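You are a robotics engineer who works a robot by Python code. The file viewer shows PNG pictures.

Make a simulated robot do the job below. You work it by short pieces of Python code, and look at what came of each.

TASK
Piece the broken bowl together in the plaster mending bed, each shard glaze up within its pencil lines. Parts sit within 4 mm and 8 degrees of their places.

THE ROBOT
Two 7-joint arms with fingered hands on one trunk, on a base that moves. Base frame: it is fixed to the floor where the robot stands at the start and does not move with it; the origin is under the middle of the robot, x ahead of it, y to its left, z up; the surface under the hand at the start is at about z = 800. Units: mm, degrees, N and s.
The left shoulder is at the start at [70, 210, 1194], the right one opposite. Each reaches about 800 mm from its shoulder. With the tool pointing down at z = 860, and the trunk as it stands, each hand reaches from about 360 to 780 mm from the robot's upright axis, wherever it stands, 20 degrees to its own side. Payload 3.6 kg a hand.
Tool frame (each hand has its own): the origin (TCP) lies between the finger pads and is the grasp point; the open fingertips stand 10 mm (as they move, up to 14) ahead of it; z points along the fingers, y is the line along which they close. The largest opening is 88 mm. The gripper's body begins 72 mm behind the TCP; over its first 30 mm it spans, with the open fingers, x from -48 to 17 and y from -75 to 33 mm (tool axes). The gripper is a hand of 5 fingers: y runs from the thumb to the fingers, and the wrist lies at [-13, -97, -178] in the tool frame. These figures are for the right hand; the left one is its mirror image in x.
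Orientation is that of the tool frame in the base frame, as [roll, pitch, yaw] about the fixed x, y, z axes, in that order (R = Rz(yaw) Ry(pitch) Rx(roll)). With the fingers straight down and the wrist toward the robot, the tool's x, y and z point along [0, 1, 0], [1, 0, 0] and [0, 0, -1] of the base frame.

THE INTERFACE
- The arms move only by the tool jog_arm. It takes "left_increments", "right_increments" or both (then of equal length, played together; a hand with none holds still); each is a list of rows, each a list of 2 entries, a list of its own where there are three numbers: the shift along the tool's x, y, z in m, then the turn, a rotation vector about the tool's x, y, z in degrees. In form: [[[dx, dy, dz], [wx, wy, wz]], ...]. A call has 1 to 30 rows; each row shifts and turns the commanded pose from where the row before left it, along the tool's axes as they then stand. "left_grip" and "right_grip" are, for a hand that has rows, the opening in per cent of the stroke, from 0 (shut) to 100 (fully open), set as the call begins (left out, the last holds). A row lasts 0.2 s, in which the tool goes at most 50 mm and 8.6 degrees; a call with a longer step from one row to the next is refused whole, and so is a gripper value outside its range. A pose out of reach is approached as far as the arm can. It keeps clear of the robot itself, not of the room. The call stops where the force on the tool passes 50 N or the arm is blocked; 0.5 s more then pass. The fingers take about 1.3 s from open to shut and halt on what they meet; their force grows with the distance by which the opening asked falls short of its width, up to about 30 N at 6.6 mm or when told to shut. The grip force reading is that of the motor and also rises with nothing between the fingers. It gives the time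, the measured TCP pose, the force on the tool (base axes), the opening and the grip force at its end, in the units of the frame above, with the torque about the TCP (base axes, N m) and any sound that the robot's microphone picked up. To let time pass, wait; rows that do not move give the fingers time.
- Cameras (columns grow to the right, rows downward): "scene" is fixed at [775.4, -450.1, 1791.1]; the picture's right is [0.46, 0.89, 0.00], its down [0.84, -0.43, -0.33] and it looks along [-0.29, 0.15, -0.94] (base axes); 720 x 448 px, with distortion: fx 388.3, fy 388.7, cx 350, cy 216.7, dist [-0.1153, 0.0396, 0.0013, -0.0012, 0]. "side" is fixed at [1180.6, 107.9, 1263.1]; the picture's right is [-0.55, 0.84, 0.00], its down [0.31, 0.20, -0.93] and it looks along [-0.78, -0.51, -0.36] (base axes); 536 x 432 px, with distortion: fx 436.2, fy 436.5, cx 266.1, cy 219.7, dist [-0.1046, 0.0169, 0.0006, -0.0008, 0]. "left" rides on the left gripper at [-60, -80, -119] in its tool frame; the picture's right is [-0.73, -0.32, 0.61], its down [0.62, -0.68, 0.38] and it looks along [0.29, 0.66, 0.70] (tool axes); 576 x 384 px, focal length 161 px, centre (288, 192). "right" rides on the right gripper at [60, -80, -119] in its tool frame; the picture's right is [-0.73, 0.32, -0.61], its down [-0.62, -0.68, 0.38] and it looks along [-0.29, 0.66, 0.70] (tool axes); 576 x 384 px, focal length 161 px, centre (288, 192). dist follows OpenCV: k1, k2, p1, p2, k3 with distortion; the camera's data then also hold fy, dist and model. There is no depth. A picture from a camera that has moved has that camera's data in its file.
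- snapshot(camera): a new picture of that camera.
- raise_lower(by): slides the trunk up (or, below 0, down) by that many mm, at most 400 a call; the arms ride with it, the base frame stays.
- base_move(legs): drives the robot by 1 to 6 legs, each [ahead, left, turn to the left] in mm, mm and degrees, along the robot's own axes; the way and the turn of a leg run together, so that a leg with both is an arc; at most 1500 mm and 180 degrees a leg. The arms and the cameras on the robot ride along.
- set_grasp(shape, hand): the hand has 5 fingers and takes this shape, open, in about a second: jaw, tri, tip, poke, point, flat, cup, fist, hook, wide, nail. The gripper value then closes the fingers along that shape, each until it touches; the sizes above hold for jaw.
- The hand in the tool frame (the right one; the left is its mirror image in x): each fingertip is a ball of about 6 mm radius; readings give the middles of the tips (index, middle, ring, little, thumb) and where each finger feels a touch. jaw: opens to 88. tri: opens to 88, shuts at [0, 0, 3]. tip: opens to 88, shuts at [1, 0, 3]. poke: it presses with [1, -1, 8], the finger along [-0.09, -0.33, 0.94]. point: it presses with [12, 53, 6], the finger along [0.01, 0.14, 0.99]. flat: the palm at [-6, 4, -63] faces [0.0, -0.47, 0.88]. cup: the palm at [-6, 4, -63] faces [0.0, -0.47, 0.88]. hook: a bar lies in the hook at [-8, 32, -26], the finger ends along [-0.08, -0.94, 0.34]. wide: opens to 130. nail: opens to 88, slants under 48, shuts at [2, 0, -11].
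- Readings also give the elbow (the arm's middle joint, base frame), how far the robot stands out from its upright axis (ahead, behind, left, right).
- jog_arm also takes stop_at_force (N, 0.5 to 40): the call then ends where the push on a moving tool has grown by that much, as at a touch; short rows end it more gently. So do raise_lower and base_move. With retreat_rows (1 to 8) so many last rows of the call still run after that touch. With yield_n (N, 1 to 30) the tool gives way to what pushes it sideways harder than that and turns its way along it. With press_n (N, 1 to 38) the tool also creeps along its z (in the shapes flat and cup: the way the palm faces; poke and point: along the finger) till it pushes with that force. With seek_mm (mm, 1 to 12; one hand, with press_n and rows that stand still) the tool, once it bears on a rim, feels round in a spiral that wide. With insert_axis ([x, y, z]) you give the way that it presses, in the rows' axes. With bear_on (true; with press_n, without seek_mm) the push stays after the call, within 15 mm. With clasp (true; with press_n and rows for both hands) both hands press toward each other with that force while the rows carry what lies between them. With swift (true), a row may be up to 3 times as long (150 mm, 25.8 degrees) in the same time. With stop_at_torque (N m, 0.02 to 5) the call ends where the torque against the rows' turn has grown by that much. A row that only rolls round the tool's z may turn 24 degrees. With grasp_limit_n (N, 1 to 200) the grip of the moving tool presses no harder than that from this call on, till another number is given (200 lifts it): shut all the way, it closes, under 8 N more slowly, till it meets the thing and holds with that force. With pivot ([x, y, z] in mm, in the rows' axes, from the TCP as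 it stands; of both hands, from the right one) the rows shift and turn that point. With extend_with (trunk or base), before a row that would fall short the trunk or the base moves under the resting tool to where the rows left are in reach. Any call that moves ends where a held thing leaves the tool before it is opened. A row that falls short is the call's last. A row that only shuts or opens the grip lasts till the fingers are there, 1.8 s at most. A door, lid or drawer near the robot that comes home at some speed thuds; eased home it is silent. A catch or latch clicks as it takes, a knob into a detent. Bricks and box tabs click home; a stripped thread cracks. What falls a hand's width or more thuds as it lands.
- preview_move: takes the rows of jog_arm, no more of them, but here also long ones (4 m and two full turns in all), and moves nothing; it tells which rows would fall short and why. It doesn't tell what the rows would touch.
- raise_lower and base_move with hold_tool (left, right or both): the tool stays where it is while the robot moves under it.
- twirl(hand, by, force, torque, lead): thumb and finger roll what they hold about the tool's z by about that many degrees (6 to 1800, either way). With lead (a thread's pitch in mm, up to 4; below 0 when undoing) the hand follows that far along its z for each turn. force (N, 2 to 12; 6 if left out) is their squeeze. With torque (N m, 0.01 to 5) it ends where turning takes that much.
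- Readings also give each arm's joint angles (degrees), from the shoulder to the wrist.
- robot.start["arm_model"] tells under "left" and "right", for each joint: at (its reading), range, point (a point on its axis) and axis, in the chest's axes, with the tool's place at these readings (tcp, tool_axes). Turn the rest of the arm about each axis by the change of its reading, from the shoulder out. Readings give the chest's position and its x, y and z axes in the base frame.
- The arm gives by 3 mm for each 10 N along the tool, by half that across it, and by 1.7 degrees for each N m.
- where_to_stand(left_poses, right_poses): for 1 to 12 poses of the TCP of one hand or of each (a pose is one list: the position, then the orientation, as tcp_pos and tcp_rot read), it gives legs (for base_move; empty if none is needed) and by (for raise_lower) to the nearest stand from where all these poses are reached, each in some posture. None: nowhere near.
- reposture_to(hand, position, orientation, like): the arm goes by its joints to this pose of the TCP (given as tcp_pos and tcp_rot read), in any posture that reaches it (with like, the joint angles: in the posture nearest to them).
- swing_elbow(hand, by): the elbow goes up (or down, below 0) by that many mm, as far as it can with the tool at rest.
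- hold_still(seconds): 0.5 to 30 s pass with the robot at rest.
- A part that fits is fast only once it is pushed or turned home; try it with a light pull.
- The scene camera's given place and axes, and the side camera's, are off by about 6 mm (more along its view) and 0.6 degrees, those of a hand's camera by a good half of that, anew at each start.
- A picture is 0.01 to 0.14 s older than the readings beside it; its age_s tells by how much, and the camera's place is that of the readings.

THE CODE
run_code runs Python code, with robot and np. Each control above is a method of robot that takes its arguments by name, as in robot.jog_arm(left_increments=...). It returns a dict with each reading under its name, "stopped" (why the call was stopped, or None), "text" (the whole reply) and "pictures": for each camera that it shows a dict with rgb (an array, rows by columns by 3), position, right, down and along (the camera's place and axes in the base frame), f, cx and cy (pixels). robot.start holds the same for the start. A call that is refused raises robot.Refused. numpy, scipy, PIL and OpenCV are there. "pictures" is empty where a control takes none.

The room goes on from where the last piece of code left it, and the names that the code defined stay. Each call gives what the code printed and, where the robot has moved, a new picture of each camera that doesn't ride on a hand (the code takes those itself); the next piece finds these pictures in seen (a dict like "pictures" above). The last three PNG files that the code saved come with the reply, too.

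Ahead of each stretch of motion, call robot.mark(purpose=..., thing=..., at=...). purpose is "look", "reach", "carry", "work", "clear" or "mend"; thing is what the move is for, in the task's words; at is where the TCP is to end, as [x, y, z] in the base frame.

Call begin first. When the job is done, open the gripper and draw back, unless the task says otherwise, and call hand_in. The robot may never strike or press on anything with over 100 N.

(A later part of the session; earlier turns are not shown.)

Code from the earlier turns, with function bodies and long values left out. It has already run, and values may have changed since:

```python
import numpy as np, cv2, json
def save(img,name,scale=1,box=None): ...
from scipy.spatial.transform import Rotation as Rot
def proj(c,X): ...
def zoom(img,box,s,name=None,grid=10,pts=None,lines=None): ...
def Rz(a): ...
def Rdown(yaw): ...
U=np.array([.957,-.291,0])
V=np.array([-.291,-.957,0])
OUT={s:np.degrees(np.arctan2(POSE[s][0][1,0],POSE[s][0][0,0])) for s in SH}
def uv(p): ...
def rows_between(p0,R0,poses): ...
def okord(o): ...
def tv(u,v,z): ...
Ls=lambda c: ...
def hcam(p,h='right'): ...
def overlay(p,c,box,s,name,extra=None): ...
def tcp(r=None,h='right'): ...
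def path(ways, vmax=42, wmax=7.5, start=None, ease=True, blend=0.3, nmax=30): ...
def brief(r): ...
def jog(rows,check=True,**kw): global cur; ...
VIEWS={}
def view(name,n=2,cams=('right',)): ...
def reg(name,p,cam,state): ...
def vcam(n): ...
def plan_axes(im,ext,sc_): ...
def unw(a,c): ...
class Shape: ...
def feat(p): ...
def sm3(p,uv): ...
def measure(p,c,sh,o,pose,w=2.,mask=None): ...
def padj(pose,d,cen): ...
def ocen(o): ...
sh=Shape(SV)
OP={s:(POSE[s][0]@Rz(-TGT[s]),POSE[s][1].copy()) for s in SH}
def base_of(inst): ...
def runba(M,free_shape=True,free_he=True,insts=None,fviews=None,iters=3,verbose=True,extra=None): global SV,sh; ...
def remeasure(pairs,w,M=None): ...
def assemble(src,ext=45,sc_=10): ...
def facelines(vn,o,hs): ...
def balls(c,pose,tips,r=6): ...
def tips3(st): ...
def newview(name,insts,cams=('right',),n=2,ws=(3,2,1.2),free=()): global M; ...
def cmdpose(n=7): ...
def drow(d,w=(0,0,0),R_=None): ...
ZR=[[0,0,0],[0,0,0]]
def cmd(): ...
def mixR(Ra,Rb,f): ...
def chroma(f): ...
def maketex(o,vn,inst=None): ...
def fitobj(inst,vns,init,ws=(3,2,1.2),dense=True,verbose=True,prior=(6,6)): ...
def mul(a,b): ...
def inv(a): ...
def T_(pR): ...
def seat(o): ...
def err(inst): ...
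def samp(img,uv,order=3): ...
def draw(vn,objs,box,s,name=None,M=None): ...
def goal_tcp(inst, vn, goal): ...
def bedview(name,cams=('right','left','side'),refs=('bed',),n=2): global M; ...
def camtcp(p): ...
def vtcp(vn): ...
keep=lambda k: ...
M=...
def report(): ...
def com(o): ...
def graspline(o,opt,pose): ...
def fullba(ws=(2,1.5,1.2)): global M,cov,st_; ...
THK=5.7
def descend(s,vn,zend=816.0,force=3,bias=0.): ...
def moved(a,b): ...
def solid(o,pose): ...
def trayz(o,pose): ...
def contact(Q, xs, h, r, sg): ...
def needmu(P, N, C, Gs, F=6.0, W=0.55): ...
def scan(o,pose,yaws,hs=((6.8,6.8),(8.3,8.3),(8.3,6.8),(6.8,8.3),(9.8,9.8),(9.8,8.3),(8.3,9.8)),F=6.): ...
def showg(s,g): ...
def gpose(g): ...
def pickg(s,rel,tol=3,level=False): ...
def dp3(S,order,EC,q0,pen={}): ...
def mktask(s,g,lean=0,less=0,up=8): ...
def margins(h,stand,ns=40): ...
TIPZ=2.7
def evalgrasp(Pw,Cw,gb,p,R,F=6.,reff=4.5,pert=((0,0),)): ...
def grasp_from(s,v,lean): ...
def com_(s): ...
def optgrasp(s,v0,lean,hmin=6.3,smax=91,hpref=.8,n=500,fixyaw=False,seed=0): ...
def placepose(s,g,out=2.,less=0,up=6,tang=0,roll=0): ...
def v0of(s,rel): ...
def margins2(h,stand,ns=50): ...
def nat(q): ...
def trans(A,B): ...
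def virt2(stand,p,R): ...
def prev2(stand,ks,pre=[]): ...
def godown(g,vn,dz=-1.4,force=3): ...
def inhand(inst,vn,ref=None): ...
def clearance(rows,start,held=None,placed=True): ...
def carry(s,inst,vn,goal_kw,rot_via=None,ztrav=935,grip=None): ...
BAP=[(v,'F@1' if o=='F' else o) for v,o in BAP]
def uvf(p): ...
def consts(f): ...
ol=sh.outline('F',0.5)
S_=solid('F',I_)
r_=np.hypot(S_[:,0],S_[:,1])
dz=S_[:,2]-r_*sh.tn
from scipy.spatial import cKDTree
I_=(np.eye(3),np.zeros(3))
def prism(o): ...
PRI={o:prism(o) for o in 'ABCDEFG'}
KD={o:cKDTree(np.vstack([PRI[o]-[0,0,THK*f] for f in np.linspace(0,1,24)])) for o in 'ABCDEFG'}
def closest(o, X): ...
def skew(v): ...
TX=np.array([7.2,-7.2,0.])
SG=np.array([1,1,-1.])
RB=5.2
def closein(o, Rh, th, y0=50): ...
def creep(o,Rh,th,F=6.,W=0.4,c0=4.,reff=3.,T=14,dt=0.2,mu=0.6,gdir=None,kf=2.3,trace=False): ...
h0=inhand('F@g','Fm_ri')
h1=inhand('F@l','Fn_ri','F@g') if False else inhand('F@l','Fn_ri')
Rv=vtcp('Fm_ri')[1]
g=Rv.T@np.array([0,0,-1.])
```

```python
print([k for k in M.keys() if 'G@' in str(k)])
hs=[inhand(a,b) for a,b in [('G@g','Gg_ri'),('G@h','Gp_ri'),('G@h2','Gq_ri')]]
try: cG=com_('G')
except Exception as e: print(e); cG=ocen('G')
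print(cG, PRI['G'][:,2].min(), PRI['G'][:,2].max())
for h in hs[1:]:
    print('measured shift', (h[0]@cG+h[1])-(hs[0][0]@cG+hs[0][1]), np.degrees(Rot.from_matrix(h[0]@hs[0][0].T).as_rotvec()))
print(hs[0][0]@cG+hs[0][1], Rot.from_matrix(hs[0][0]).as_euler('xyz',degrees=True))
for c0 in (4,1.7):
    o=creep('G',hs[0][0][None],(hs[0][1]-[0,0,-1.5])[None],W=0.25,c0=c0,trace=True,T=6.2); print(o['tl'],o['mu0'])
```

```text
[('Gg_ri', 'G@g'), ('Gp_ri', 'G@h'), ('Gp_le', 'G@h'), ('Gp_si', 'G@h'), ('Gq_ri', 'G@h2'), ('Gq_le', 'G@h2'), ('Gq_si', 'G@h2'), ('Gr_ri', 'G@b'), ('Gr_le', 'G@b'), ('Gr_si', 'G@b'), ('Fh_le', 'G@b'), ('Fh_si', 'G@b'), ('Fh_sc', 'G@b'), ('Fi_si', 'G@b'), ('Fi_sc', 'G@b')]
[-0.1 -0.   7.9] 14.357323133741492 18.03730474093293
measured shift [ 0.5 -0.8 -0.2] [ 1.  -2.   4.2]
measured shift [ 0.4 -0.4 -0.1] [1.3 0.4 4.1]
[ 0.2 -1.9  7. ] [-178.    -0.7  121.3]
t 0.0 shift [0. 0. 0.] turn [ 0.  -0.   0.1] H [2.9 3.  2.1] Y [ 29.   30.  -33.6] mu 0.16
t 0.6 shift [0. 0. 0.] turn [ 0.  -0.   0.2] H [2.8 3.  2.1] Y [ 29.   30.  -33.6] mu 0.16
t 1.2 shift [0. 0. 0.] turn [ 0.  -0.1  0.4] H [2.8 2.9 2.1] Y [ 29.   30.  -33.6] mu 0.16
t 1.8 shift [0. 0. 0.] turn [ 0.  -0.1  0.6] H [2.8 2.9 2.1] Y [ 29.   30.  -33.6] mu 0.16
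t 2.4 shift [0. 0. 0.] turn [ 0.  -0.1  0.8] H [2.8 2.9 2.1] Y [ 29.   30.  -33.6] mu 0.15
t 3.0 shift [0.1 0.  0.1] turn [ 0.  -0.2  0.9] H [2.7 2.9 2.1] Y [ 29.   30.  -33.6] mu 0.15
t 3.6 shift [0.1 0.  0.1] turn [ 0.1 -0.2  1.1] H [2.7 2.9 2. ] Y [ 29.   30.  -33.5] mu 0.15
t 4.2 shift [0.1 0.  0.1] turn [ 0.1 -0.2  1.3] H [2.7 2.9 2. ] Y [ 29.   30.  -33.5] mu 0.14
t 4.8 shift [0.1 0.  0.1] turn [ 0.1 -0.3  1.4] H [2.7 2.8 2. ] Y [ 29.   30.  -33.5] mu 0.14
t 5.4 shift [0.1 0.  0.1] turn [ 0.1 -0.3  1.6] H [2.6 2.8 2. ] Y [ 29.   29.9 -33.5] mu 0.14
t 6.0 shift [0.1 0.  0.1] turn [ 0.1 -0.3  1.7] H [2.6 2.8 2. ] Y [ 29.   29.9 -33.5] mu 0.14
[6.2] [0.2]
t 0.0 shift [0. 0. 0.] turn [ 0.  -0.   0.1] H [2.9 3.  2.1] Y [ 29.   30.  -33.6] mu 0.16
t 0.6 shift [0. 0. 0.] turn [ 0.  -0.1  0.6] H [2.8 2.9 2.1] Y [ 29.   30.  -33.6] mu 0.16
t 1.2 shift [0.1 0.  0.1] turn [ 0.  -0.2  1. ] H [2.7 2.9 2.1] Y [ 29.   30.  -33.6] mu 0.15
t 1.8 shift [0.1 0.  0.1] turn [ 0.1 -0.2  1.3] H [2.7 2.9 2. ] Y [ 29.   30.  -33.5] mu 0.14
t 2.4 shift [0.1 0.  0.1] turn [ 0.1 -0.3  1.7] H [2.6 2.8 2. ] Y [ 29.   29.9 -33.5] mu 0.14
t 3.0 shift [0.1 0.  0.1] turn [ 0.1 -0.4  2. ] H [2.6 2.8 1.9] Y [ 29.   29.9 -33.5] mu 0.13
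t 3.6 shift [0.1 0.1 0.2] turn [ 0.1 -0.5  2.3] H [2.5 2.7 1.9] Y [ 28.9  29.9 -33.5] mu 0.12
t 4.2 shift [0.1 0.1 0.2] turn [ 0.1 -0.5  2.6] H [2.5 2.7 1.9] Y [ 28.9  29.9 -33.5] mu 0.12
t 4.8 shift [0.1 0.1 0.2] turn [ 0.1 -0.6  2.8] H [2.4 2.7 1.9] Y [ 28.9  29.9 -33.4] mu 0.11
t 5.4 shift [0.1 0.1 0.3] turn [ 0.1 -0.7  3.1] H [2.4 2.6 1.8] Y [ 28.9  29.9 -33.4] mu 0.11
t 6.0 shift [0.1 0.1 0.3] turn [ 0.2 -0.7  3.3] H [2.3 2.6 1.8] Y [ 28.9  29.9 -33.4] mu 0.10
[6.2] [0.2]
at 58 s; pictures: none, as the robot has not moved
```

```python
import time
def flatpose(o):
    # shard lying on a level tray, outward dir = +x, com at x=y=0, floor z=0
    Rm,t=OP[o]; Q=Rz(-OUT[o]); c=Rm@com_(o)+t
    R2=Q@Rm; t2=Q@(t-np.r_[c[:2],trayz(o,OP[o])]); return R2,t2
FL={o:flatpose(o) for o in 'ABCDEF'}
def handposes(o,V,h=6.5):
    # V: yaw rel, x off, lean, tilt  -> hand pose in the flat frame
    n=len(V); Rm,t=FL[o]
    Rw=np.stack([Rdown(v[0]) for v in V])@Rot.from_euler('yx',V[:,2:4],degrees=True).as_matrix()
    p=np.einsum('nij,nj->ni',np.stack([Rdown(v[0]) for v in V]),np.c_[V[:,1],np.zeros((n,2))]); p[:,2]=h+TIPZ
    hh=np.broadcast_to(h,(n,))
    for it in range(3):
        Rh=Rw.transpose(0,2,1)@Rm; th=np.einsum('nji,nj->ni',Rw,t-p)
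        Y,d=closein(o,Rh,th,y0=62)
        mid=(Y[:,:2].mean(1)+Y[:,2])/2
        Bc=np.stack([np.tile(TX,(n,1)),Y,np.full((n,3),TIPZ)],-1)
        zz=(np.einsum('nij,nkj->nki',Rw,Bc)+p[:,None])[:,:,2].min(1)
        p=p+Rw[:,:,1]*mid[:,None]; 
        zz2=zz; p[:,2]+=hh-zz2-Rw[:,2,1]*mid
    Rh=Rw.transpose(0,2,1)@Rm; th=np.einsum('nji,nj->ni',Rw,t-p)
    return Rw,p,Rh,th
def simg(o,V,h=6.8,F=4.,c0=1.2,T=16,dt=0.25,**kw):
    Rw,p,Rh,th=handposes(o,V,h)
    g1=Rw.transpose(0,2,1)@np.array([0,0,-1.]); g2=Rh@np.array([0,0,-1.])
    def gd(t):
        f=np.clip((t-1)/3,0,1); g=g1*(1-f)+g2*f; return g/np.linalg.norm(g,axis=1,keepdims=True)
    r=creep(o,Rh,th,F=F,c0=c0,T=T,dt=dt,gdir=gd,**kw); r['span']=r['Y0'][:,:2].max(1)-r['Y0'][:,2]; r['p']=p; r['R']=Rw
    return r
print(Rdown(0))
t0=time.time()
YA=np.arange(-180,180,5.); XO=np.arange(-18,18.1,2.)
Vg=np.array([[a,x,0,0] for a in YA for x in XO])
SIM={}
for o in 'F':
    SIM[o]=r=simg(o,Vg); print(time.time()-t0)
    k=np.argsort(-(r['tl']*(r['span']<97))+0.01*np.linalg.norm(r['shift'],axis=1))[:25]
    for i in k: print(o,Vg[i,:2],'tl',r['tl'][i],'mu0 %.2f'%r['mu0'][i],'span %.0f'%r['span'][i],'H',r['H0'][i],'shift6',r['shift'][i],'turn6',r['turn'][i])
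```

```text
[[-0.  1.  0.]
 [ 1.  0.  0.]
 [ 0.  0. -1.]]
8.639597177505493
F [-60.   4.] tl 12.0 mu0 0.49 span 89 H [-1.2  4.1  3.3] shift6 [-1.3 -5.4  3.8] turn6 [-3.8 27.8 -6.6]
F [-60.   2.] tl 11.25 mu0 0.49 span 88 H [-0.7  4.8  3.3] shift6 [-1.5 -5.6  2.7] turn6 [-3.8 26.4 -6.4]
F [-60.   0.] tl 10.75 mu0 0.48 span 90 H [-0.2  4.7  3.4] shift6 [-1.6 -5.9  1.7] turn6 [-3.7 24.6 -6.1]
F [-65.   8.] tl 10.75 mu0 0.39 span 87 H [-1.2  4.4  3.1] shift6 [ 0.1 -4.   5.7] turn6 [-3.8 29.4 -5.5]
F [-55.   0.] tl 10.75 mu0 0.43 span 92 H [-1.3  3.7  4.4] shift6 [-1.9 -6.9  2. ] turn6 [-4.1 25.1 -6.7]
F [-65.   6.] tl 10.25 mu0 0.48 span 86 H [-0.6  4.7  3.1] shift6 [-0.2 -4.2  4.5] turn6 [-3.7 27.9 -5.2]
F [-60.  -2.] tl 10.25 mu0 0.46 span 91 H [0.4 4.6 3.6] shift6 [-1.6 -6.2  0.9] turn6 [-3.7 22.6 -6. ]
F [-65.   4.] tl 9.75 mu0 0.54 span 87 H [-0.1  4.7  3.2] shift6 [-0.4 -4.5  3.4] turn6 [-3.6 26.2 -5. ]
F [-65.  10.] tl 9.75 mu0 0.39 span 87 H [-1.7  3.3  3.1] shift6 [-0.3 -4.1  5.7] turn6 [-3.8 24.5 -5.2]
F [-65.   0.] tl 9.5 mu0 0.41 span 90 H [1.2 4.6 3.3] shift6 [-0.9 -4.9  1.7] turn6 [-3.2 20.8 -5.3]
F [-90. -14.] tl 9.5 mu0 0.45 span 72 H [4.3 4.  3.3] shift6 [1.7 0.4 5. ] turn6 [ -0.6 -10.2  -0.1]
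F [-65.   2.] tl 9.5 mu0 0.49 span 89 H [0.6 4.6 3.2] shift6 [-0.6 -4.7  2.5] turn6 [-3.5 24.5 -4.8]
F [-95. -12.] tl 9.5 mu0 0.36 span 72 H [4.3 4.  3.1] shift6 [2.  1.4 4.9] turn6 [ -0.6 -11.1   1.5]
F [-100.  -10.] tl 9.5 mu0 0.37 span 72 H [4.2 4.  3. ] shift6 [2.3 2.3 4.7] turn6 [ -0.7 -11.4   3.2]
F [-85. -14.] tl 9.25 mu0 0.54 span 73 H [4.3 4.1 3.3] shift6 [ 1.6 -0.6  4.4] turn6 [-0.5 -7.8 -1.8]
F [-90. -12.] tl 9.25 mu0 0.45 span 73 H [4.3 4.  3.2] shift6 [1.9 0.4 4.4] turn6 [-0.6 -8.9 -0.2]
F [-95. -10.] tl 9.25 mu0 0.35 span 73 H [4.3 4.  3.1] shift6 [2.2 1.4 4.3] turn6 [-0.6 -9.6  1.4]
F [-95. -14.] tl 9.25 mu0 0.36 span 71 H [4.2 4.  3.2] shift6 [1.8 1.5 5.7] turn6 [ -0.7 -12.5   1.6]
F [-85. -10.] tl 9.0 mu0 0.53 span 75 H [4.4 4.1 3.2] shift6 [ 1.7 -0.5  3.4] turn6 [-0.5 -5.6 -1.9]
F [-85. -12.] tl 9.0 mu0 0.53 span 74 H [4.3 4.1 3.3] shift6 [ 1.6 -0.6  3.9] turn6 [-0.5 -6.8 -1.9]
F [-90. -10.] tl 9.0 mu0 0.43 span 74 H [4.3 4.1 3.2] shift6 [2.  0.4 3.9] turn6 [-0.6 -7.6 -0.3]
F [-95.  -8.] tl 9.0 mu0 0.35 span 73 H [4.4 4.1 3. ] shift6 [2.3 1.3 3.8] turn6 [-0.6 -8.2  1.4]
F [-100.   -8.] tl 9.0 mu0 0.37 span 73 H [4.3 4.  3. ] shift6 [2.5 2.2 4.1] turn6 [-0.6 -9.9  3.1]
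F [-90. -16.] tl 9.0 mu0 0.46 span 71 H [4.3 4.  3.3] shift6 [1.5 0.5 5.8] turn6 [ -0.6 -11.6  -0.1]
F [-70.   8.] tl 9.0 mu0 0.59 span 84 H [0.1 4.7 3. ] shift6 [ 1.  -3.2  5.2] turn6 [-3.4 27.9 -3.6]
at 58 s; pictures: none, as the robot has not moved
```

```python
for o in 'ABCDE':
    SIM[o]=simg(o,Vg)
for o in 'FABCDE':
    r=SIM[o]; sc=np.minimum(r['tl'],14)-0.15*np.linalg.norm(r['turn'],axis=1)-0.2*np.linalg.norm(r['shift'],axis=1)-100*(r['span']>96)-100*(r['tl']<3)
    print('=====',o); seen_=[]
    for i in np.argsort(-sc)[:150]:
        if any(abs((Vg[i,0]-a+180)%360-180)<=15 and abs(Vg[i,1]-b)<=6 for a,b in seen_): continue
        seen_.append(Vg[i,:2])
        print(o,Vg[i,:2],'tl',r['tl'][i],'mu0 %.2f'%r['mu0'][i],'span %.0f'%r['span'][i],'H',r['H0'][i],'shift6',r['shift'][i],'turn6',r['turn'][i])
        if len(seen_)>=7: break
```

```text
===== F
F [-90.   0.] tl 8.25 mu0 0.42 span 78 H [4.5 4.3 3. ] shift6 [2.4 0.4 2.4] turn6 [-0.5 -0.8 -0.5]
F [-85. -10.] tl 9.0 mu0 0.53 span 75 H [4.4 4.1 3.2] shift6 [ 1.7 -0.5  3.4] turn6 [-0.5 -5.6 -1.9]
F [-60.   4.] tl 12.0 mu0 0.49 span 89 H [-1.2  4.1  3.3] shift6 [-1.3 -5.4  3.8] turn6 [-3.8 27.8 -6.6]
F [100.  -8.] tl 7.75 mu0 0.58 span 87 H [3.1 6.  4.7] shift6 [-4.3  1.2  3. ] turn6 [-0.8  0.4 -4.9]
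F [90.  0.] tl 7.0 mu0 0.55 span 81 H [3.1 5.8 4.4] shift6 [-3.7  0.6  3. ] turn6 [-1.7  1.5 -3.5]
F [-105.  -10.] tl 8.25 mu0 0.48 span 72 H [4.2 3.9 3. ] shift6 [2.4 3.2 5. ] turn6 [ -0.7 -13.    4.8]
F [70.  4.] tl 6.25 mu0 0.48 span 94 H [2.9 5.8 4.1] shift6 [-1.7 -2.5  3.3] turn6 [-3.2  1.5  1.6]
===== A
A [-110.    4.] tl 4.0 mu0 0.46 span 85 H [4.3 1.8 3.7] shift6 [-0.   1.7  0.6] turn6 [ 4.1  2.6 -1.1]
A [60. -2.] tl 3.25 mu0 0.39 span 85 H [ 3.5 -1.1  1.8] shift6 [ 1.7 -0.9  1.4] turn6 [-3.5 -0.   1. ]
A [100.   8.] tl 4.25 mu0 0.55 span 61 H [1.5 2.8 2.1] shift6 [-2.7  1.4  3.6] turn6 [-1.2  7.  -3.8]
A [120.   6.] tl 3.0 mu0 0.37 span 86 H [0.3 2.1 4.2] shift6 [0.  1.1 0.8] turn6 [ 2.7  4.6 -2. ]
A [-130.  -12.] tl 3.0 mu0 0.54 span 93 H [1.6 1.  2.4] shift6 [-2.1  0.9  0.7] turn6 [ 3.7 -6.7 -0.2]
A [90. 16.] tl 3.75 mu0 0.54 span 56 H [0.4 2.6 1.7] shift6 [-1.6  0.9  4.7] turn6 [-2.6  8.8 -2. ]
A [55.  6.] tl 4.0 mu0 0.48 span 86 H [ 5.5 -0.1  1.5] shift6 [ 1.1 -2.5 -0.3] turn6 [ -3.3 -23.2   4. ]
===== B
B [-95.   2.] tl 10.5 mu0 0.47 span 75 H [2.8 4.1 2.3] shift6 [1.7 1.7 1.7] turn6 [-0.  -0.4  0. ]
B [-105.   16.] tl 11.75 mu0 0.25 span 80 H [2.7 3.  0.9] shift6 [2.  1.7 3.5] turn6 [0.5 9.2 4.3]
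B [90. -2.] tl 9.0 mu0 0.53 span 75 H [4.4 2.2 2.9] shift6 [-1.5  0.8  1.9] turn6 [-0.9 -0.2  0.8]
B [-75.   8.] tl 10.5 mu0 0.32 span 81 H [1.2 2.7 2.7] shift6 [ 0.3 -1.9  2.8] turn6 [-1.   9.6 -4.9]
B [-115.    8.] tl 10.75 mu0 0.36 span 80 H [3.  3.4 0.9] shift6 [2.7 3.4 2.6] turn6 [1.1 8.3 7.3]
B [ 80. -10.] tl 8.75 mu0 0.33 span 79 H [2.2 1.8 2.9] shift6 [-1.3 -1.3  2.9] turn6 [-1.3 -7.2  2.4]
B [110.  -4.] tl 8.75 mu0 0.59 span 78 H [3.1 2.7 2.6] shift6 [-2.9  2.9  2.2] turn6 [-0.1 -5.5 -7.1]
===== C
C [100.  -2.] tl 12.25 mu0 0.54 span 95 H [5.3 6.7 6.3] shift6 [-4.2  2.   2.8] turn6 [-0.4  2.2 -4.4]
C [90.  6.] tl 10.75 mu0 0.49 span 89 H [5.3 6.6 6.4] shift6 [-4.2  0.8  3.2] turn6 [-0.8  5.2 -3.8]
C [-85.   0.] tl 9.5 mu0 0.44 span 94 H [6.4 6.5 5.2] shift6 [ 2.4 -0.9  2.6] turn6 [-1.9 -1.8 -1.2]
C [-100.  -10.] tl 10.75 mu0 0.45 span 85 H [6.8 6.4 5.2] shift6 [3.3 1.9 5.3] turn6 [ -1.7 -12.5   2.4]
C [90. 14.] tl 9.5 mu0 0.53 span 83 H [5.5 5.2 6.7] shift6 [-2.8  1.   7.3] turn6 [-2.4 16.  -4. ]
C [-75.   8.] tl 9.75 mu0 0.47 span 95 H [0.9 6.3 5.2] shift6 [ 2.2 -2.9  5.2] turn6 [-3.4 27.6 -1.4]
C [-145.   -2.] tl 5.25 mu0 0.48 span 96 H [ 6.3  4.1 -2.3] shift6 [-3.6  7.4  2.2] turn6 [ 1.6  2.1 -3.1]
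===== D
D [110.  -4.] tl 4.75 mu0 0.58 span 94 H [3.9 5.8 4.2] shift6 [-1.3  3.1  0.8] turn6 [ 4.4 -3.9  1.3]
D [-135.    2.] tl 3.5 mu0 0.55 span 83 H [ 4.4  1.4 -2.2] shift6 [-3.   2.3  0.9] turn6 [ 1.9 -0.6 -2.5]
D [135.  -2.] tl 3.5 mu0 0.51 span 83 H [ 1.4  3.7 -2. ] shift6 [3.  2.2 0.4] turn6 [2.8 0.4 2.2]
D [-150.   -6.] tl 3.0 mu0 0.52 span 93 H [ 1.3  3.  -2.7] shift6 [-1.6  2.1  1.5] turn6 [ 0.3  3.3 -1.6]
D [130.  12.] tl 3.0 mu0 0.53 span 94 H [1.  1.6 2.8] shift6 [2.  1.  0.7] turn6 [3.7 6.9 0.1]
D [-65.   6.] tl 3.25 mu0 0.53 span 91 H [-0.8  4.4  4.7] shift6 [ 1.6 -1.1  2.7] turn6 [-4.   7.5  1.7]
D [-55.  -8.] tl 3.25 mu0 0.46 span 86 H [0.8 6.2 1.6] shift6 [-0.2 -1.4 -0.2] turn6 [-3.1 14.2 -2.4]
===== E
E [-100.    2.] tl 15.25 mu0 0.40 span 93 H [7.4 5.1 5.1] shift6 [3.8 2.8 2.3] turn6 [0.2 0.5 3.4]
E [85.  0.] tl 9.5 mu0 0.32 span 90 H [5.8 5.1 5. ] shift6 [-1.7 -1.3  2.5] turn6 [-1.7  1.1  0.8]
E [-105.   -6.] tl 11.0 mu0 0.54 span 90 H [5.1 5.4 5.3] shift6 [2.1 3.6 3.2] turn6 [-0.4 -9.5  5.5]
E [65. -6.] tl 10.5 mu0 0.38 span 96 H [ 3.6 -1.4  5.1] shift6 [ 1.4 -5.1  3.1] turn6 [ -3.9 -13.3   3.8]
E [90.  8.] tl 9.25 mu0 0.51 span 86 H [6.7 5.7 5.1] shift6 [-1.4  0.   4.5] turn6 [-2.  13.6  1. ]
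E [145.   0.] tl 4.5 mu0 0.56 span 93 H [ 2.8  4.4 -2.3] shift6 [3.6 5.5 1.5] turn6 [ 1.6 -1.1  2.2]
E [-135.    0.] tl 6.75 mu0 0.53 span 95 H [ 5.7  5.  -2.2] shift6 [-4.4  9.2  2. ] turn6 [ 2.1 12.6 -3.4]
at 58 s; pictures: none, as the robot has not moved
```

```python
from PIL import Image, ImageDraw
def drawflat(objs,name,S=5,extra=None):
    Wd=130*S; im=Image.new('RGB',(Wd*min(3,len(objs)),Wd*((len(objs)+2)//3)),'white'); d=ImageDraw.Draw(im)
    for k,o in enumerate(objs):
        ox,oy=Wd*(k%3)+Wd//2,Wd*(k//3)+Wd//2
        f=lambda p:(ox+p[0]*S,oy-p[1]*S)
        for g in range(-60,61,10):
            d.line([f((g,-60)),f((g,60))],fill=(225,225,225)); d.line([f((-60,g)),f((60,g))],fill=(225,225,225))
        Rm,t=FL[o]; top=PRI[o]@Rm.T+t; bot=(PRI[o]-[0,0,THK])@Rm.T+t
        d.line([f(p) for p in bot],fill=(200,120,0),width=1); d.line([f(p) for p in top],fill=(0,0,200),width=2)
        for i in range(0,len(top),45): d.text(f(bot[i]*1.1),'%.1f'%bot[i,2],fill=(200,0,0))
        d.ellipse([ox-4,oy-4,ox+4,oy+4],fill='black'); d.text((ox-60*S,oy-62*S),o,fill='black')
        if extra and o in extra:
            for p,col in extra[o]:
                a=f(p); d.ellipse([a[0]-6*S,a[1]-6*S,a[0]+6*S,a[1]+6*S],outline=col)
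    im.save(name)
drawflat('ADFBCE','flat.png')
```

```text
at 58 s; pictures: flat.png
```

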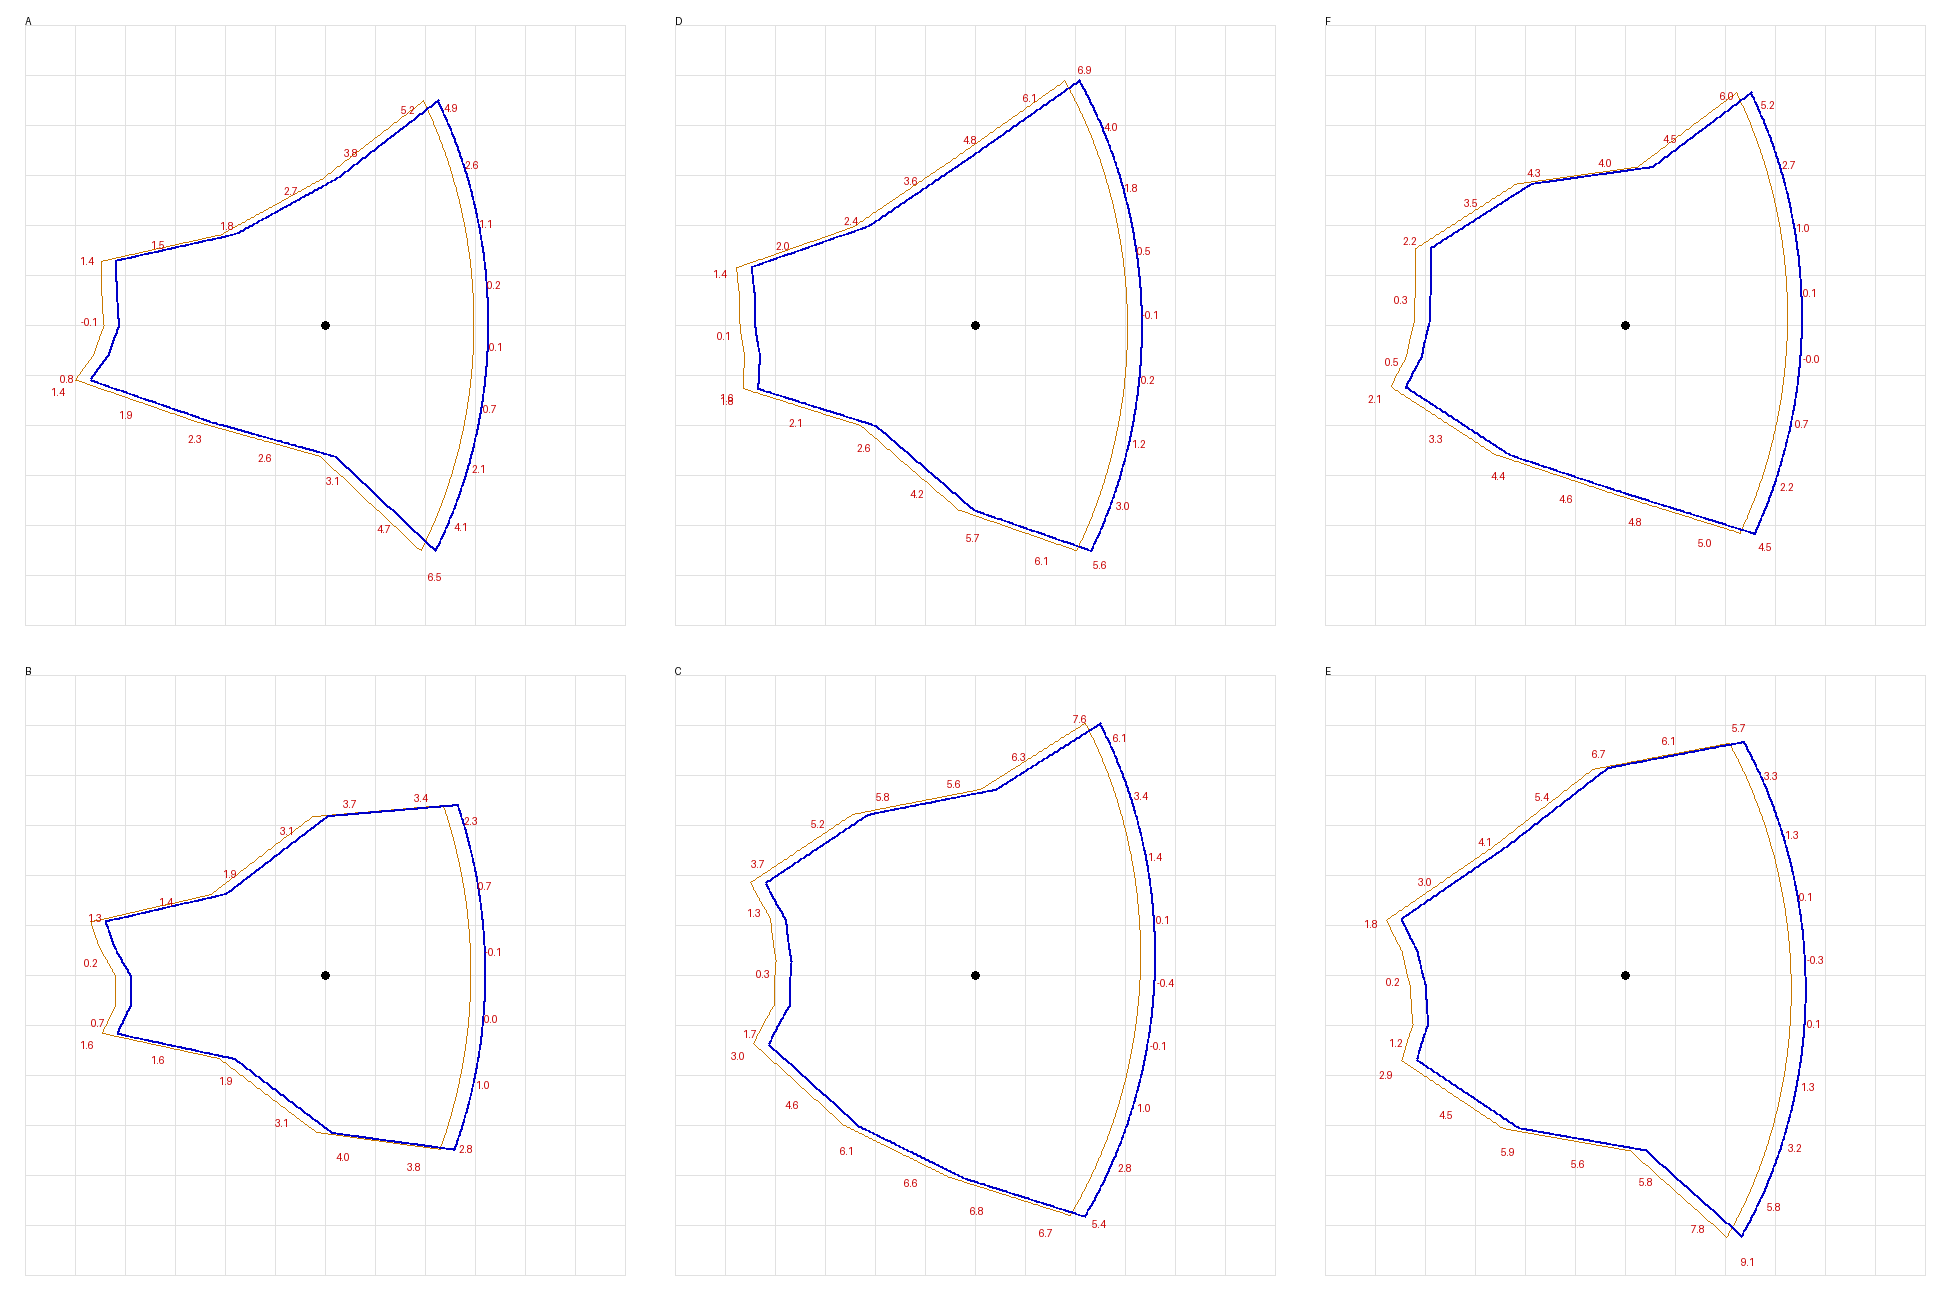

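```python
def flat2world(o):
    return mul(OP[o],inv(FL[o]))
def gpose(o,v,h=6.3):
    Rw,p,Rh,th=handposes(o,np.array([v],float),h)
    Y,d=closein(o,Rh,th,y0=62)
    W_=flat2world(o)
    return dict(p=W_[0]@p[0]+W_[1],R=W_[0]@Rw[0],Y=Y[0],v=v,hand=(Rh[0],th[0]))
Vf=np.array([[a,x,0,0] for a in np.arange(-100,-83,2.) for x in np.arange(-8,4.1,2)])
r=simg('F',Vf,h=6.5,F=3,c0=1.05,mu=0.8)
for i in np.argsort(-r['tl']+0.2*np.linalg.norm(r['turn'],axis=1))[:10]:
    print(Vf[i,:2],'tl',r['tl'][i],'mu0 %.2f'%r['mu0'][i],'span %.0f'%r['span'][i],'H',r['H0'][i],'shift6',r['shift'][i],'turn6',r['turn'][i])
g=gpose('F',[-94,-1,0,0]); print(g)
thumb=g['p']+g['R']@np.array([0,g['Y'][2]-0.8-1.0,TIPZ]); print('thumb',thumb,uv(thumb))
ol=PRI['F']@OP['F'][0].T+OP['F'][1]
print('max u',max(uv(p)[0] for p in ol), 'y axis in uv',g['R'][:,1]@U,g['R'][:,1]@V)
print(vtcp('Fq_ri'),cmd())
```

```text
[-88.  -2.] tl 10.0 mu0 0.47 span 78 H [4.8 4.6 3.4] shift6 [1.8 0.  2.3] turn6 [-0.6 -1.6 -1. ]
[-90.   0.] tl 9.75 mu0 0.43 span 78 H [4.8 4.6 3.3] shift6 [2.  0.3 2.3] turn6 [-0.5 -0.7 -0.5]
[-90.  -2.] tl 10.0 mu0 0.43 span 77 H [4.8 4.6 3.3] shift6 [1.9 0.3 2.4] turn6 [-0.6 -2.3 -0.4]
[-88.   0.] tl 9.75 mu0 0.47 span 79 H [4.9 4.7 3.3] shift6 [1.9 0.1 2.3] turn6 [-0.5 -0.1 -1. ]
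[-84.  -6.] tl 10.25 mu0 0.56 span 78 H [4.8 4.6 3.5] shift6 [ 1.5 -0.7  2.6] turn6 [-0.6 -3.1 -2. ]
[-84.  -4.] tl 10.0 mu0 0.55 span 78 H [4.8 4.6 3.4] shift6 [ 1.5 -0.6  2.4] turn6 [-0.6 -1.6 -2. ]
[-86.  -4.] tl 10.0 mu0 0.51 span 78 H [4.8 4.6 3.4] shift6 [ 1.6 -0.3  2.5] turn6 [-0.6 -2.4 -1.5]
[-86.  -6.] tl 10.25 mu0 0.51 span 77 H [4.8 4.6 3.5] shift6 [ 1.6 -0.4  2.7] turn6 [-0.6 -3.9 -1.4]
[-92.  -2.] tl 10.0 mu0 0.39 span 77 H [4.8 4.6 3.3] shift6 [2.  0.6 2.4] turn6 [-0.6 -3.   0.1]
[-86.   0.] tl 9.75 mu0 0.51 span 79 H [4.9 4.7 3.3] shift6 [ 1.8 -0.2  2.3] turn6 [-0.6  0.6 -1.6]
{'p': array([ 601.2, -289.9,  817.7]), 'R': array([[-0.7, -0.7,  0. ],
       [-0.7,  0.7,  0. ],
       [ 0. , -0. , -1. ]]), 'Y': array([ 39.5,  36. , -37.7]), 'v': [-94, -1, 0, 0], 'hand': (array([[-0.6,  0.6,  0.5],
       [ 0.7,  0.8, -0. ],
       [-0.4,  0.3, -0.9]]), array([-68.6,   2.3,   4. ]))}
thumb [ 627.5 -319.5  815. ] [329. 128.]
max u 329.0 y axis in uv -0.8526261182715789 -0.523028395444396
(array([ 612.3, -286. ,  909.5]), array([[-0.7, -0.7, -0.2],
       [-0.7,  0.7,  0.1],
       [ 0.1,  0.2, -1. ]])) (array([ 613.3, -287.9,  909.1]), array([[-0.7, -0.7, -0.2],
       [-0.7,  0.7,  0.1],
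       [ 0.1,  0.2, -1. ]]))
at 58 s; pictures: scene, side
```

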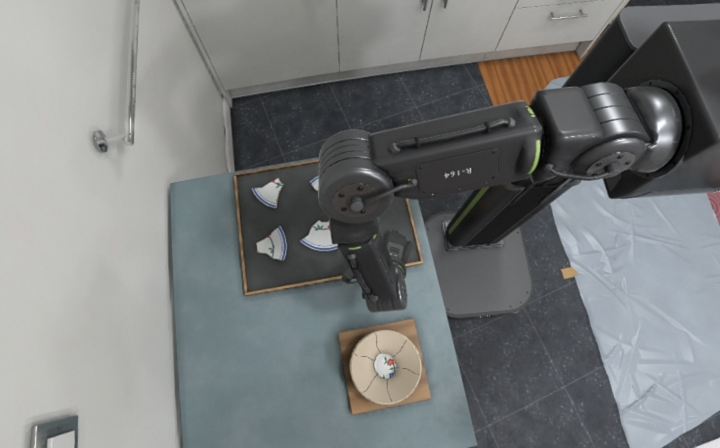

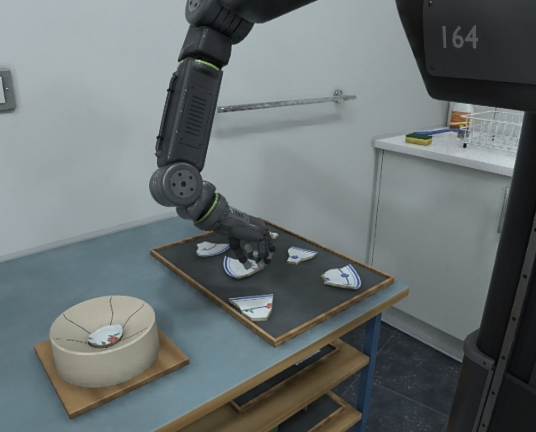

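```python
def voff(vn):
    pv,Rv=vtcp(vn); pc,Rc=cmd(); return pc-pv, Rc@Rv.T
def vways(ways,vn):
    dp,dR=voff(vn); return [(np.asarray(p,float)+dp,dR@R) for p,R in ways]
gF=gpose('F',[-92,0,0,0])
yF=gF['R'][:,1]; outF=Rz(OUT['F'])[:,0]
pS=gF['p']+yF*(gF['Y'][2]-0.8-1.0+43.3)+outF*1.0
print(pS, uv(pS-43.3*yF))
pH=np.r_[pS[:2],832.]
robot.mark(purpose='mend',thing='shard with the red flower, dropped on the tray',at=[float(x) for x in pH])
rows=path(vways([(pH,gF['R'])],'Fq_ri'),start=cmd(),vmax=17,wmax=4); print(len(rows))
jog(rows,right_grip=86)
newview('Fr',['F','E','B','C'],cams=('right',))
```

```text
[ 597.  -288.4  817.7] [328. 128.]
6
t 59.7 stop None pos [596.2, -289.3, 833.5] rot [179.6, 0.1, -136.4] F [-0.3, 0.0, 0.4] T [0.0, 0.02, 0.01] w 76.4 ff 0.1
   tips [[8.5, 44.0, 4.8], [-6.3, 44.6, 3.7], [0.2, -43.8, 2.3]] q [2.3, 77.8, -76.4, 89.6, 95.6, -49.7, -157.6] chest [711.0, 147.2, 1383.5]
    right joints allow a turn about the tool's z of [60.0, -140.0]
{('Fr_ri', 'F'): (46, 0.11), ('Fr_ri', 'E'): (62, 0.17), ('Fr_ri', 'B'): (37, 0.23), ('Fr_ri', 'C'): (36, 0.22)}
vision tcp [ 596.8 -289.4  832.9] [ 179.7   -0.  -136.5] vs reading [ 0.6 -0.1 -0.6]
at 60 s; pictures: scene, side
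```

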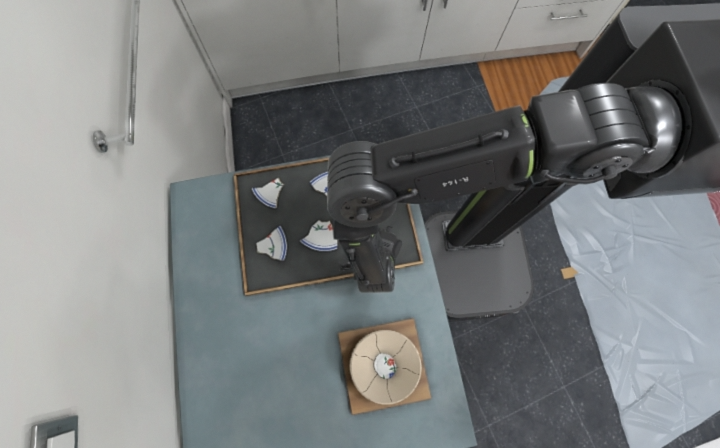

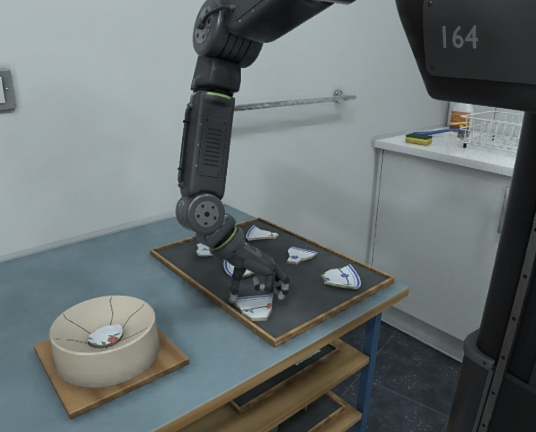

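```python
def showv(vn,insts,box,s=6,name='v.png',extra=()):
    c=vcam(vn); L=[]
    for o in insts:
        Rm,t=OP[o]; ol=PRI[base_of(o)][::4]
        L.append((proj(c,ol@Rm.T+t),(255,0,0)))
    try: L+=balls(c,vtcp(vn),tips3(VIEWS[vn]['state']))
    except Exception as e: print(e)
    for X,col in extra: L.append((proj(c,X),col))
    zoom(VIEWS[vn]['rgb'],box,s,name=name,grid=20,lines=L)
rimline=lambda u,z:np.array([tv(u,v,z) for v in np.linspace(20,200,30)])
showv('Fr_ri',['F'],(170,130,350,290),s=6,extra=[(rimline(332,814),(0,255,255)),(rimline(339.5,814),(0,255,255))])
save(VIEWS['Fr_ri']['rgb'],'raw.png',scale=6,box=(170,130,350,290))
```

```text
at 60 s; pictures: v.png, raw.png
```

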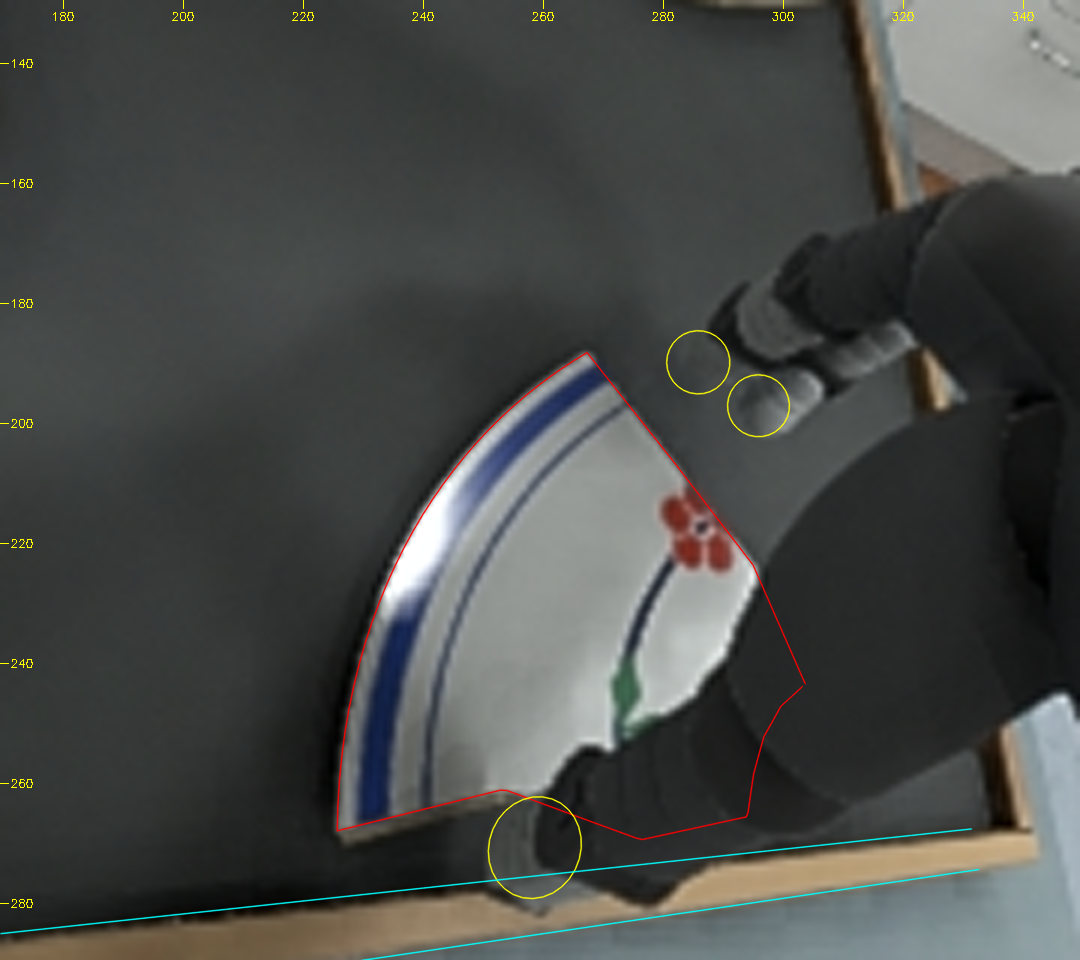

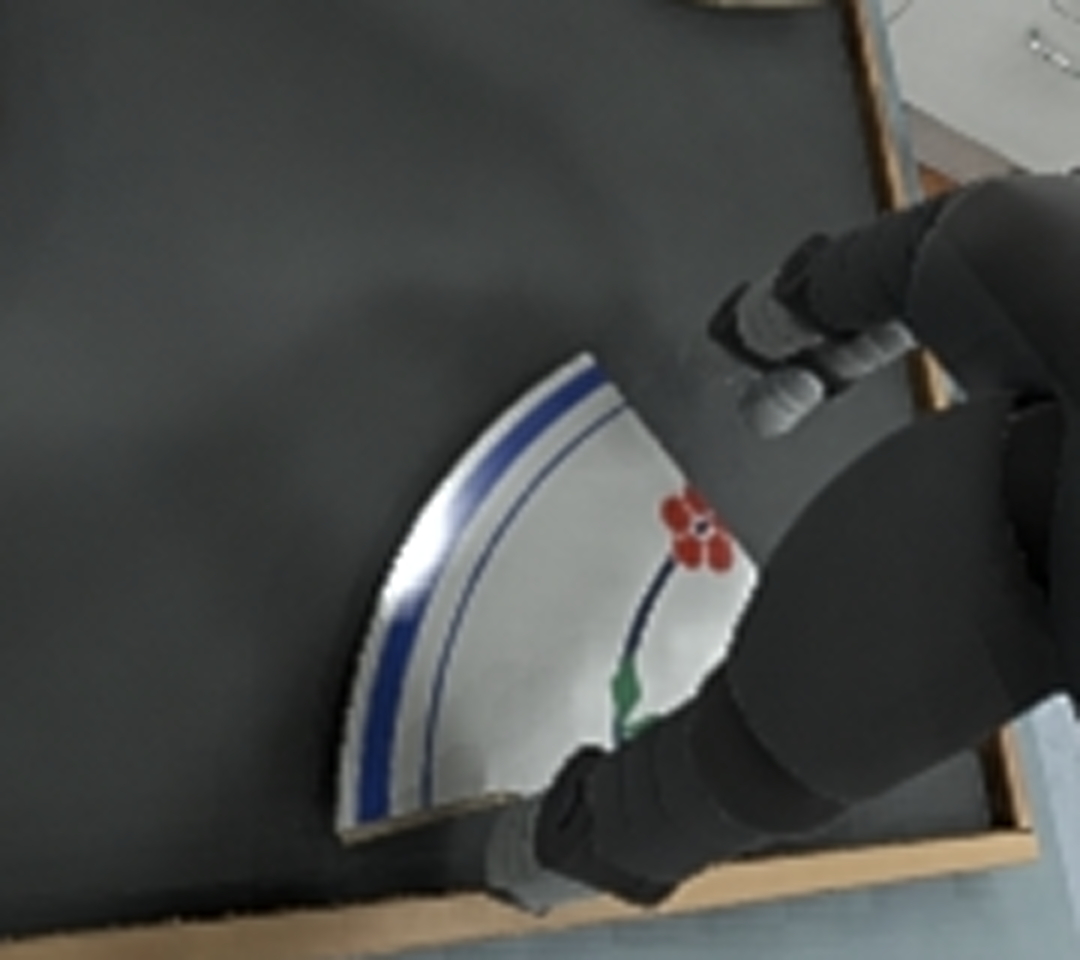

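```python
R_=gF['R']
W=[np.r_[pS[:2],827.5],np.r_[pS[:2],823.8],np.r_[(pS+3*yF)[:2],823.0],np.r_[(pS+6*yF)[:2],821.2],np.r_[(pS+8.5*yF)[:2],818.8],np.r_[(pS+7.8*yF)[:2],817.6]]
ways=vways([(p,R_) for p in W],'Fr_ri')
rows=rows_between(*cmd(),ways)
robot.mark(purpose='mend',thing='shard with the red flower, dropped on the tray',at=[float(x) for x in W[-1]])
jog(rows,stop_at_force=4)
newview('Fs',['E','B','C'],cams=('right',))
OP['F@2']=OP['F']
fitobj('F@s',['Fs_ri'],(OP['F'][0],OP['F'][1]+6*yF))
print(moved('F@2','F@s'))
showv('Fs_ri',['F@s'],(170,130,350,290),s=6,extra=[(rimline(332,814),(0,255,255)),(rimline(339.5,814),(0,255,255))])
```

```text
t 61.5 stop None pos [592.0, -281.5, 816.2] rot [-179.9, 0.2, -136.3] F [-0.3, -0.2, 1.5] T [0.05, 0.07, 0.04] w 76.4 ff 0.0
   tips [[8.5, 44.0, 4.8], [-7.1, 44.6, 2.9], [0.1, -45.7, 2.8]] q [1.3, 75.2, -76.7, 87.2, 94.9, -48.1, -157.9] chest [711.0, 147.4, 1383.5]
    right_touch [None, [-8.9, 45.9, 10.1], None, None, None]
    right joints allow a turn about the tool's z of [250.0, -150.0]
{('Fs_ri', 'E'): (53, 0.22), ('Fs_ri', 'B'): (35, 0.18), ('Fs_ri', 'C'): (28, 0.16)}
vision tcp [ 592.2 -281.5  817.7] [-179.8    0.1 -136.4] vs reading [ 0.2 -0.   1.5]
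F@s edges {'Fs_ri': 45} dense ['Fs_ri'] sd [0.1 0.2 0.3 0.3 0.3 0.1]
moved (tool axes) [-0.2  5.6 -1.5] turn [0.2 1.5 1.2]
None
at 62 s; pictures: scene, side, v.png
```

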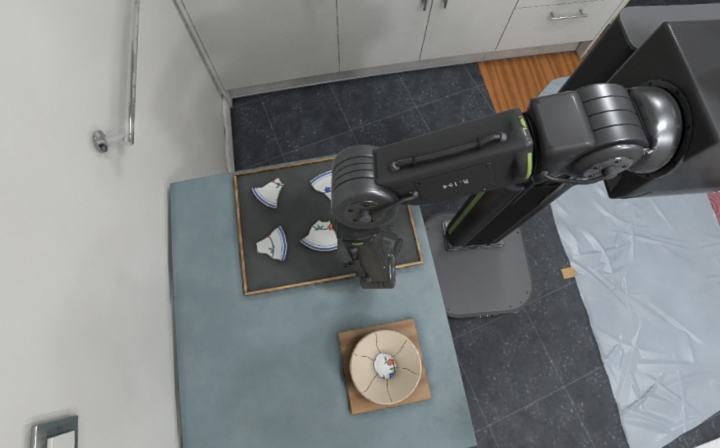

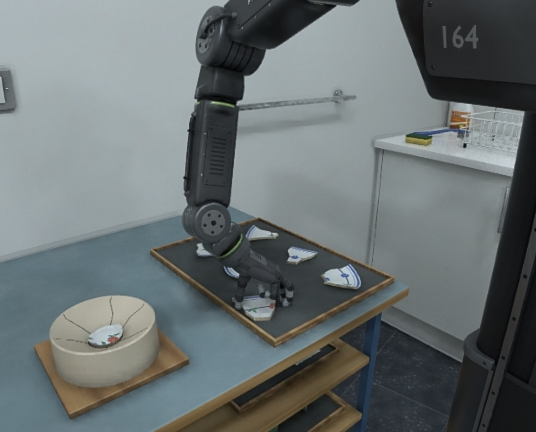

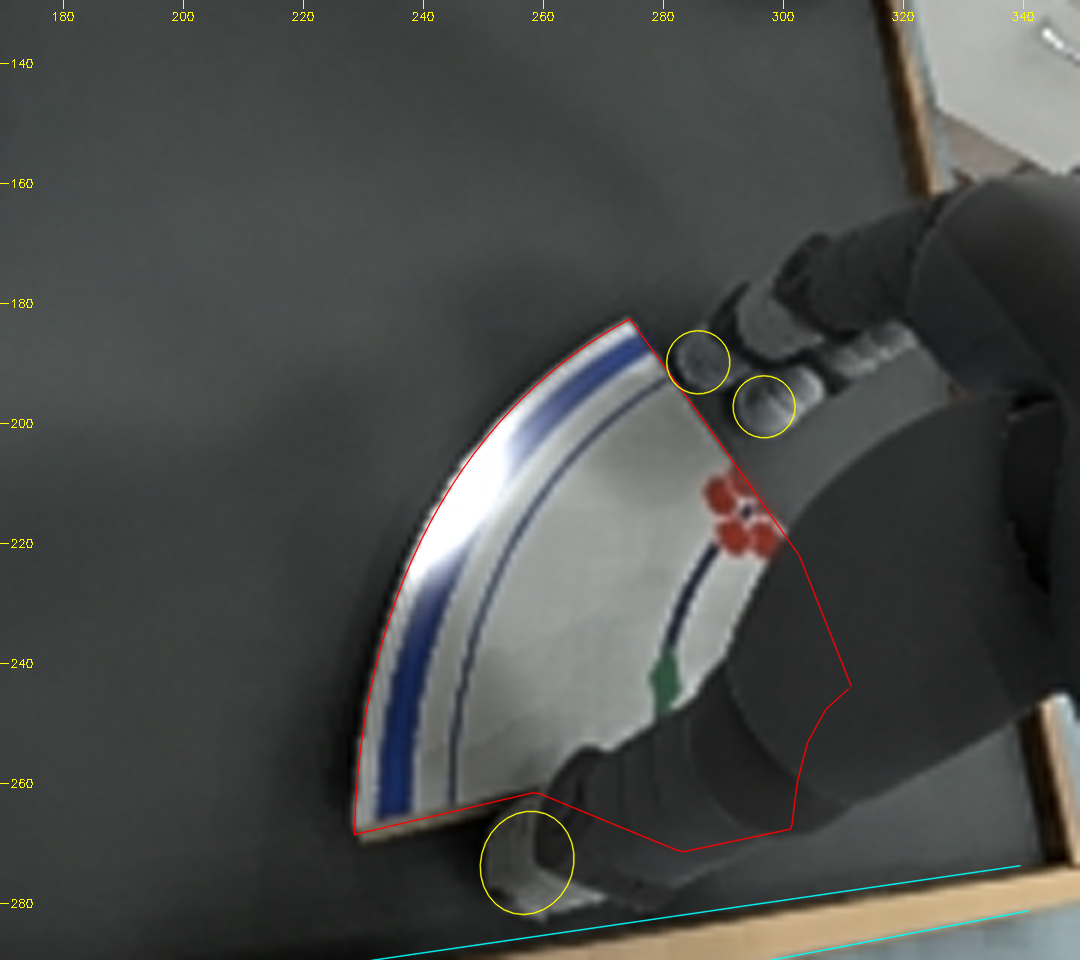

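```python
robot.mark(purpose='reach',thing='shard with the red flower',at=[592.,-281.5,817.5])
jog([drow([0,0,0.35])]+[ZR]*3,right_grip=0,grasp_limit_n=3)
newview('Ft',['E','B','C'],cams=('right',))
fitobj('F@t',['Ft_ri'],OP['F@s'])
moved('F@s','F@t')
hF=inhand('F@t','Ft_ri'); print(hF[0]@com_('F')+hF[1])
showv('Ft_ri',['F@t'],(170,130,350,290),s=6)
```

```text
t 63.4 stop None pos [591.9, -282.3, 816.9] rot [-179.8, 0.3, -136.3] F [0.8, -0.7, 0.9] T [0.01, 0.0, -0.03] w 64.5 ff 3.1
   tips [[6.6, 38.3, 3.9], [-7.0, 33.0, 2.7], [-0.3, -39.1, 1.9]] q [1.3, 75.2, -76.7, 87.2, 94.9, -48.0, -157.8] chest [711.1, 147.4, 1383.5]
    left_mean force [0.04, -0.09, 0.18]
    right_mean force [0.3, -0.07, 1.5]
    right_touch [[9.0, 34.4, 4.3], [-6.6, 29.9, 5.9], None, None, [0.9, -34.0, 4.1]]
    right joints allow a turn about the tool's z of [250.0, -150.0]
{('Ft_ri', 'E'): (53, 0.21), ('Ft_ri', 'B'): (35, 0.16), ('Ft_ri', 'C'): (27, 0.19)}
vision tcp [ 593.  -281.7  817.7] [-179.7    0.2 -136.4] vs reading [1.1 0.6 0.8]
F@t edges {'Ft_ri': 44} dense ['Ft_ri'] sd [0.1 0.2 0.3 0.4 0.4 0.2]
moved (tool axes) [-0.2  3.8  0.4] turn [-0.5 -1.1  0.3]
[ 0.3 -3.1  4.1]
at 63 s; pictures: scene, side, v.png
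```

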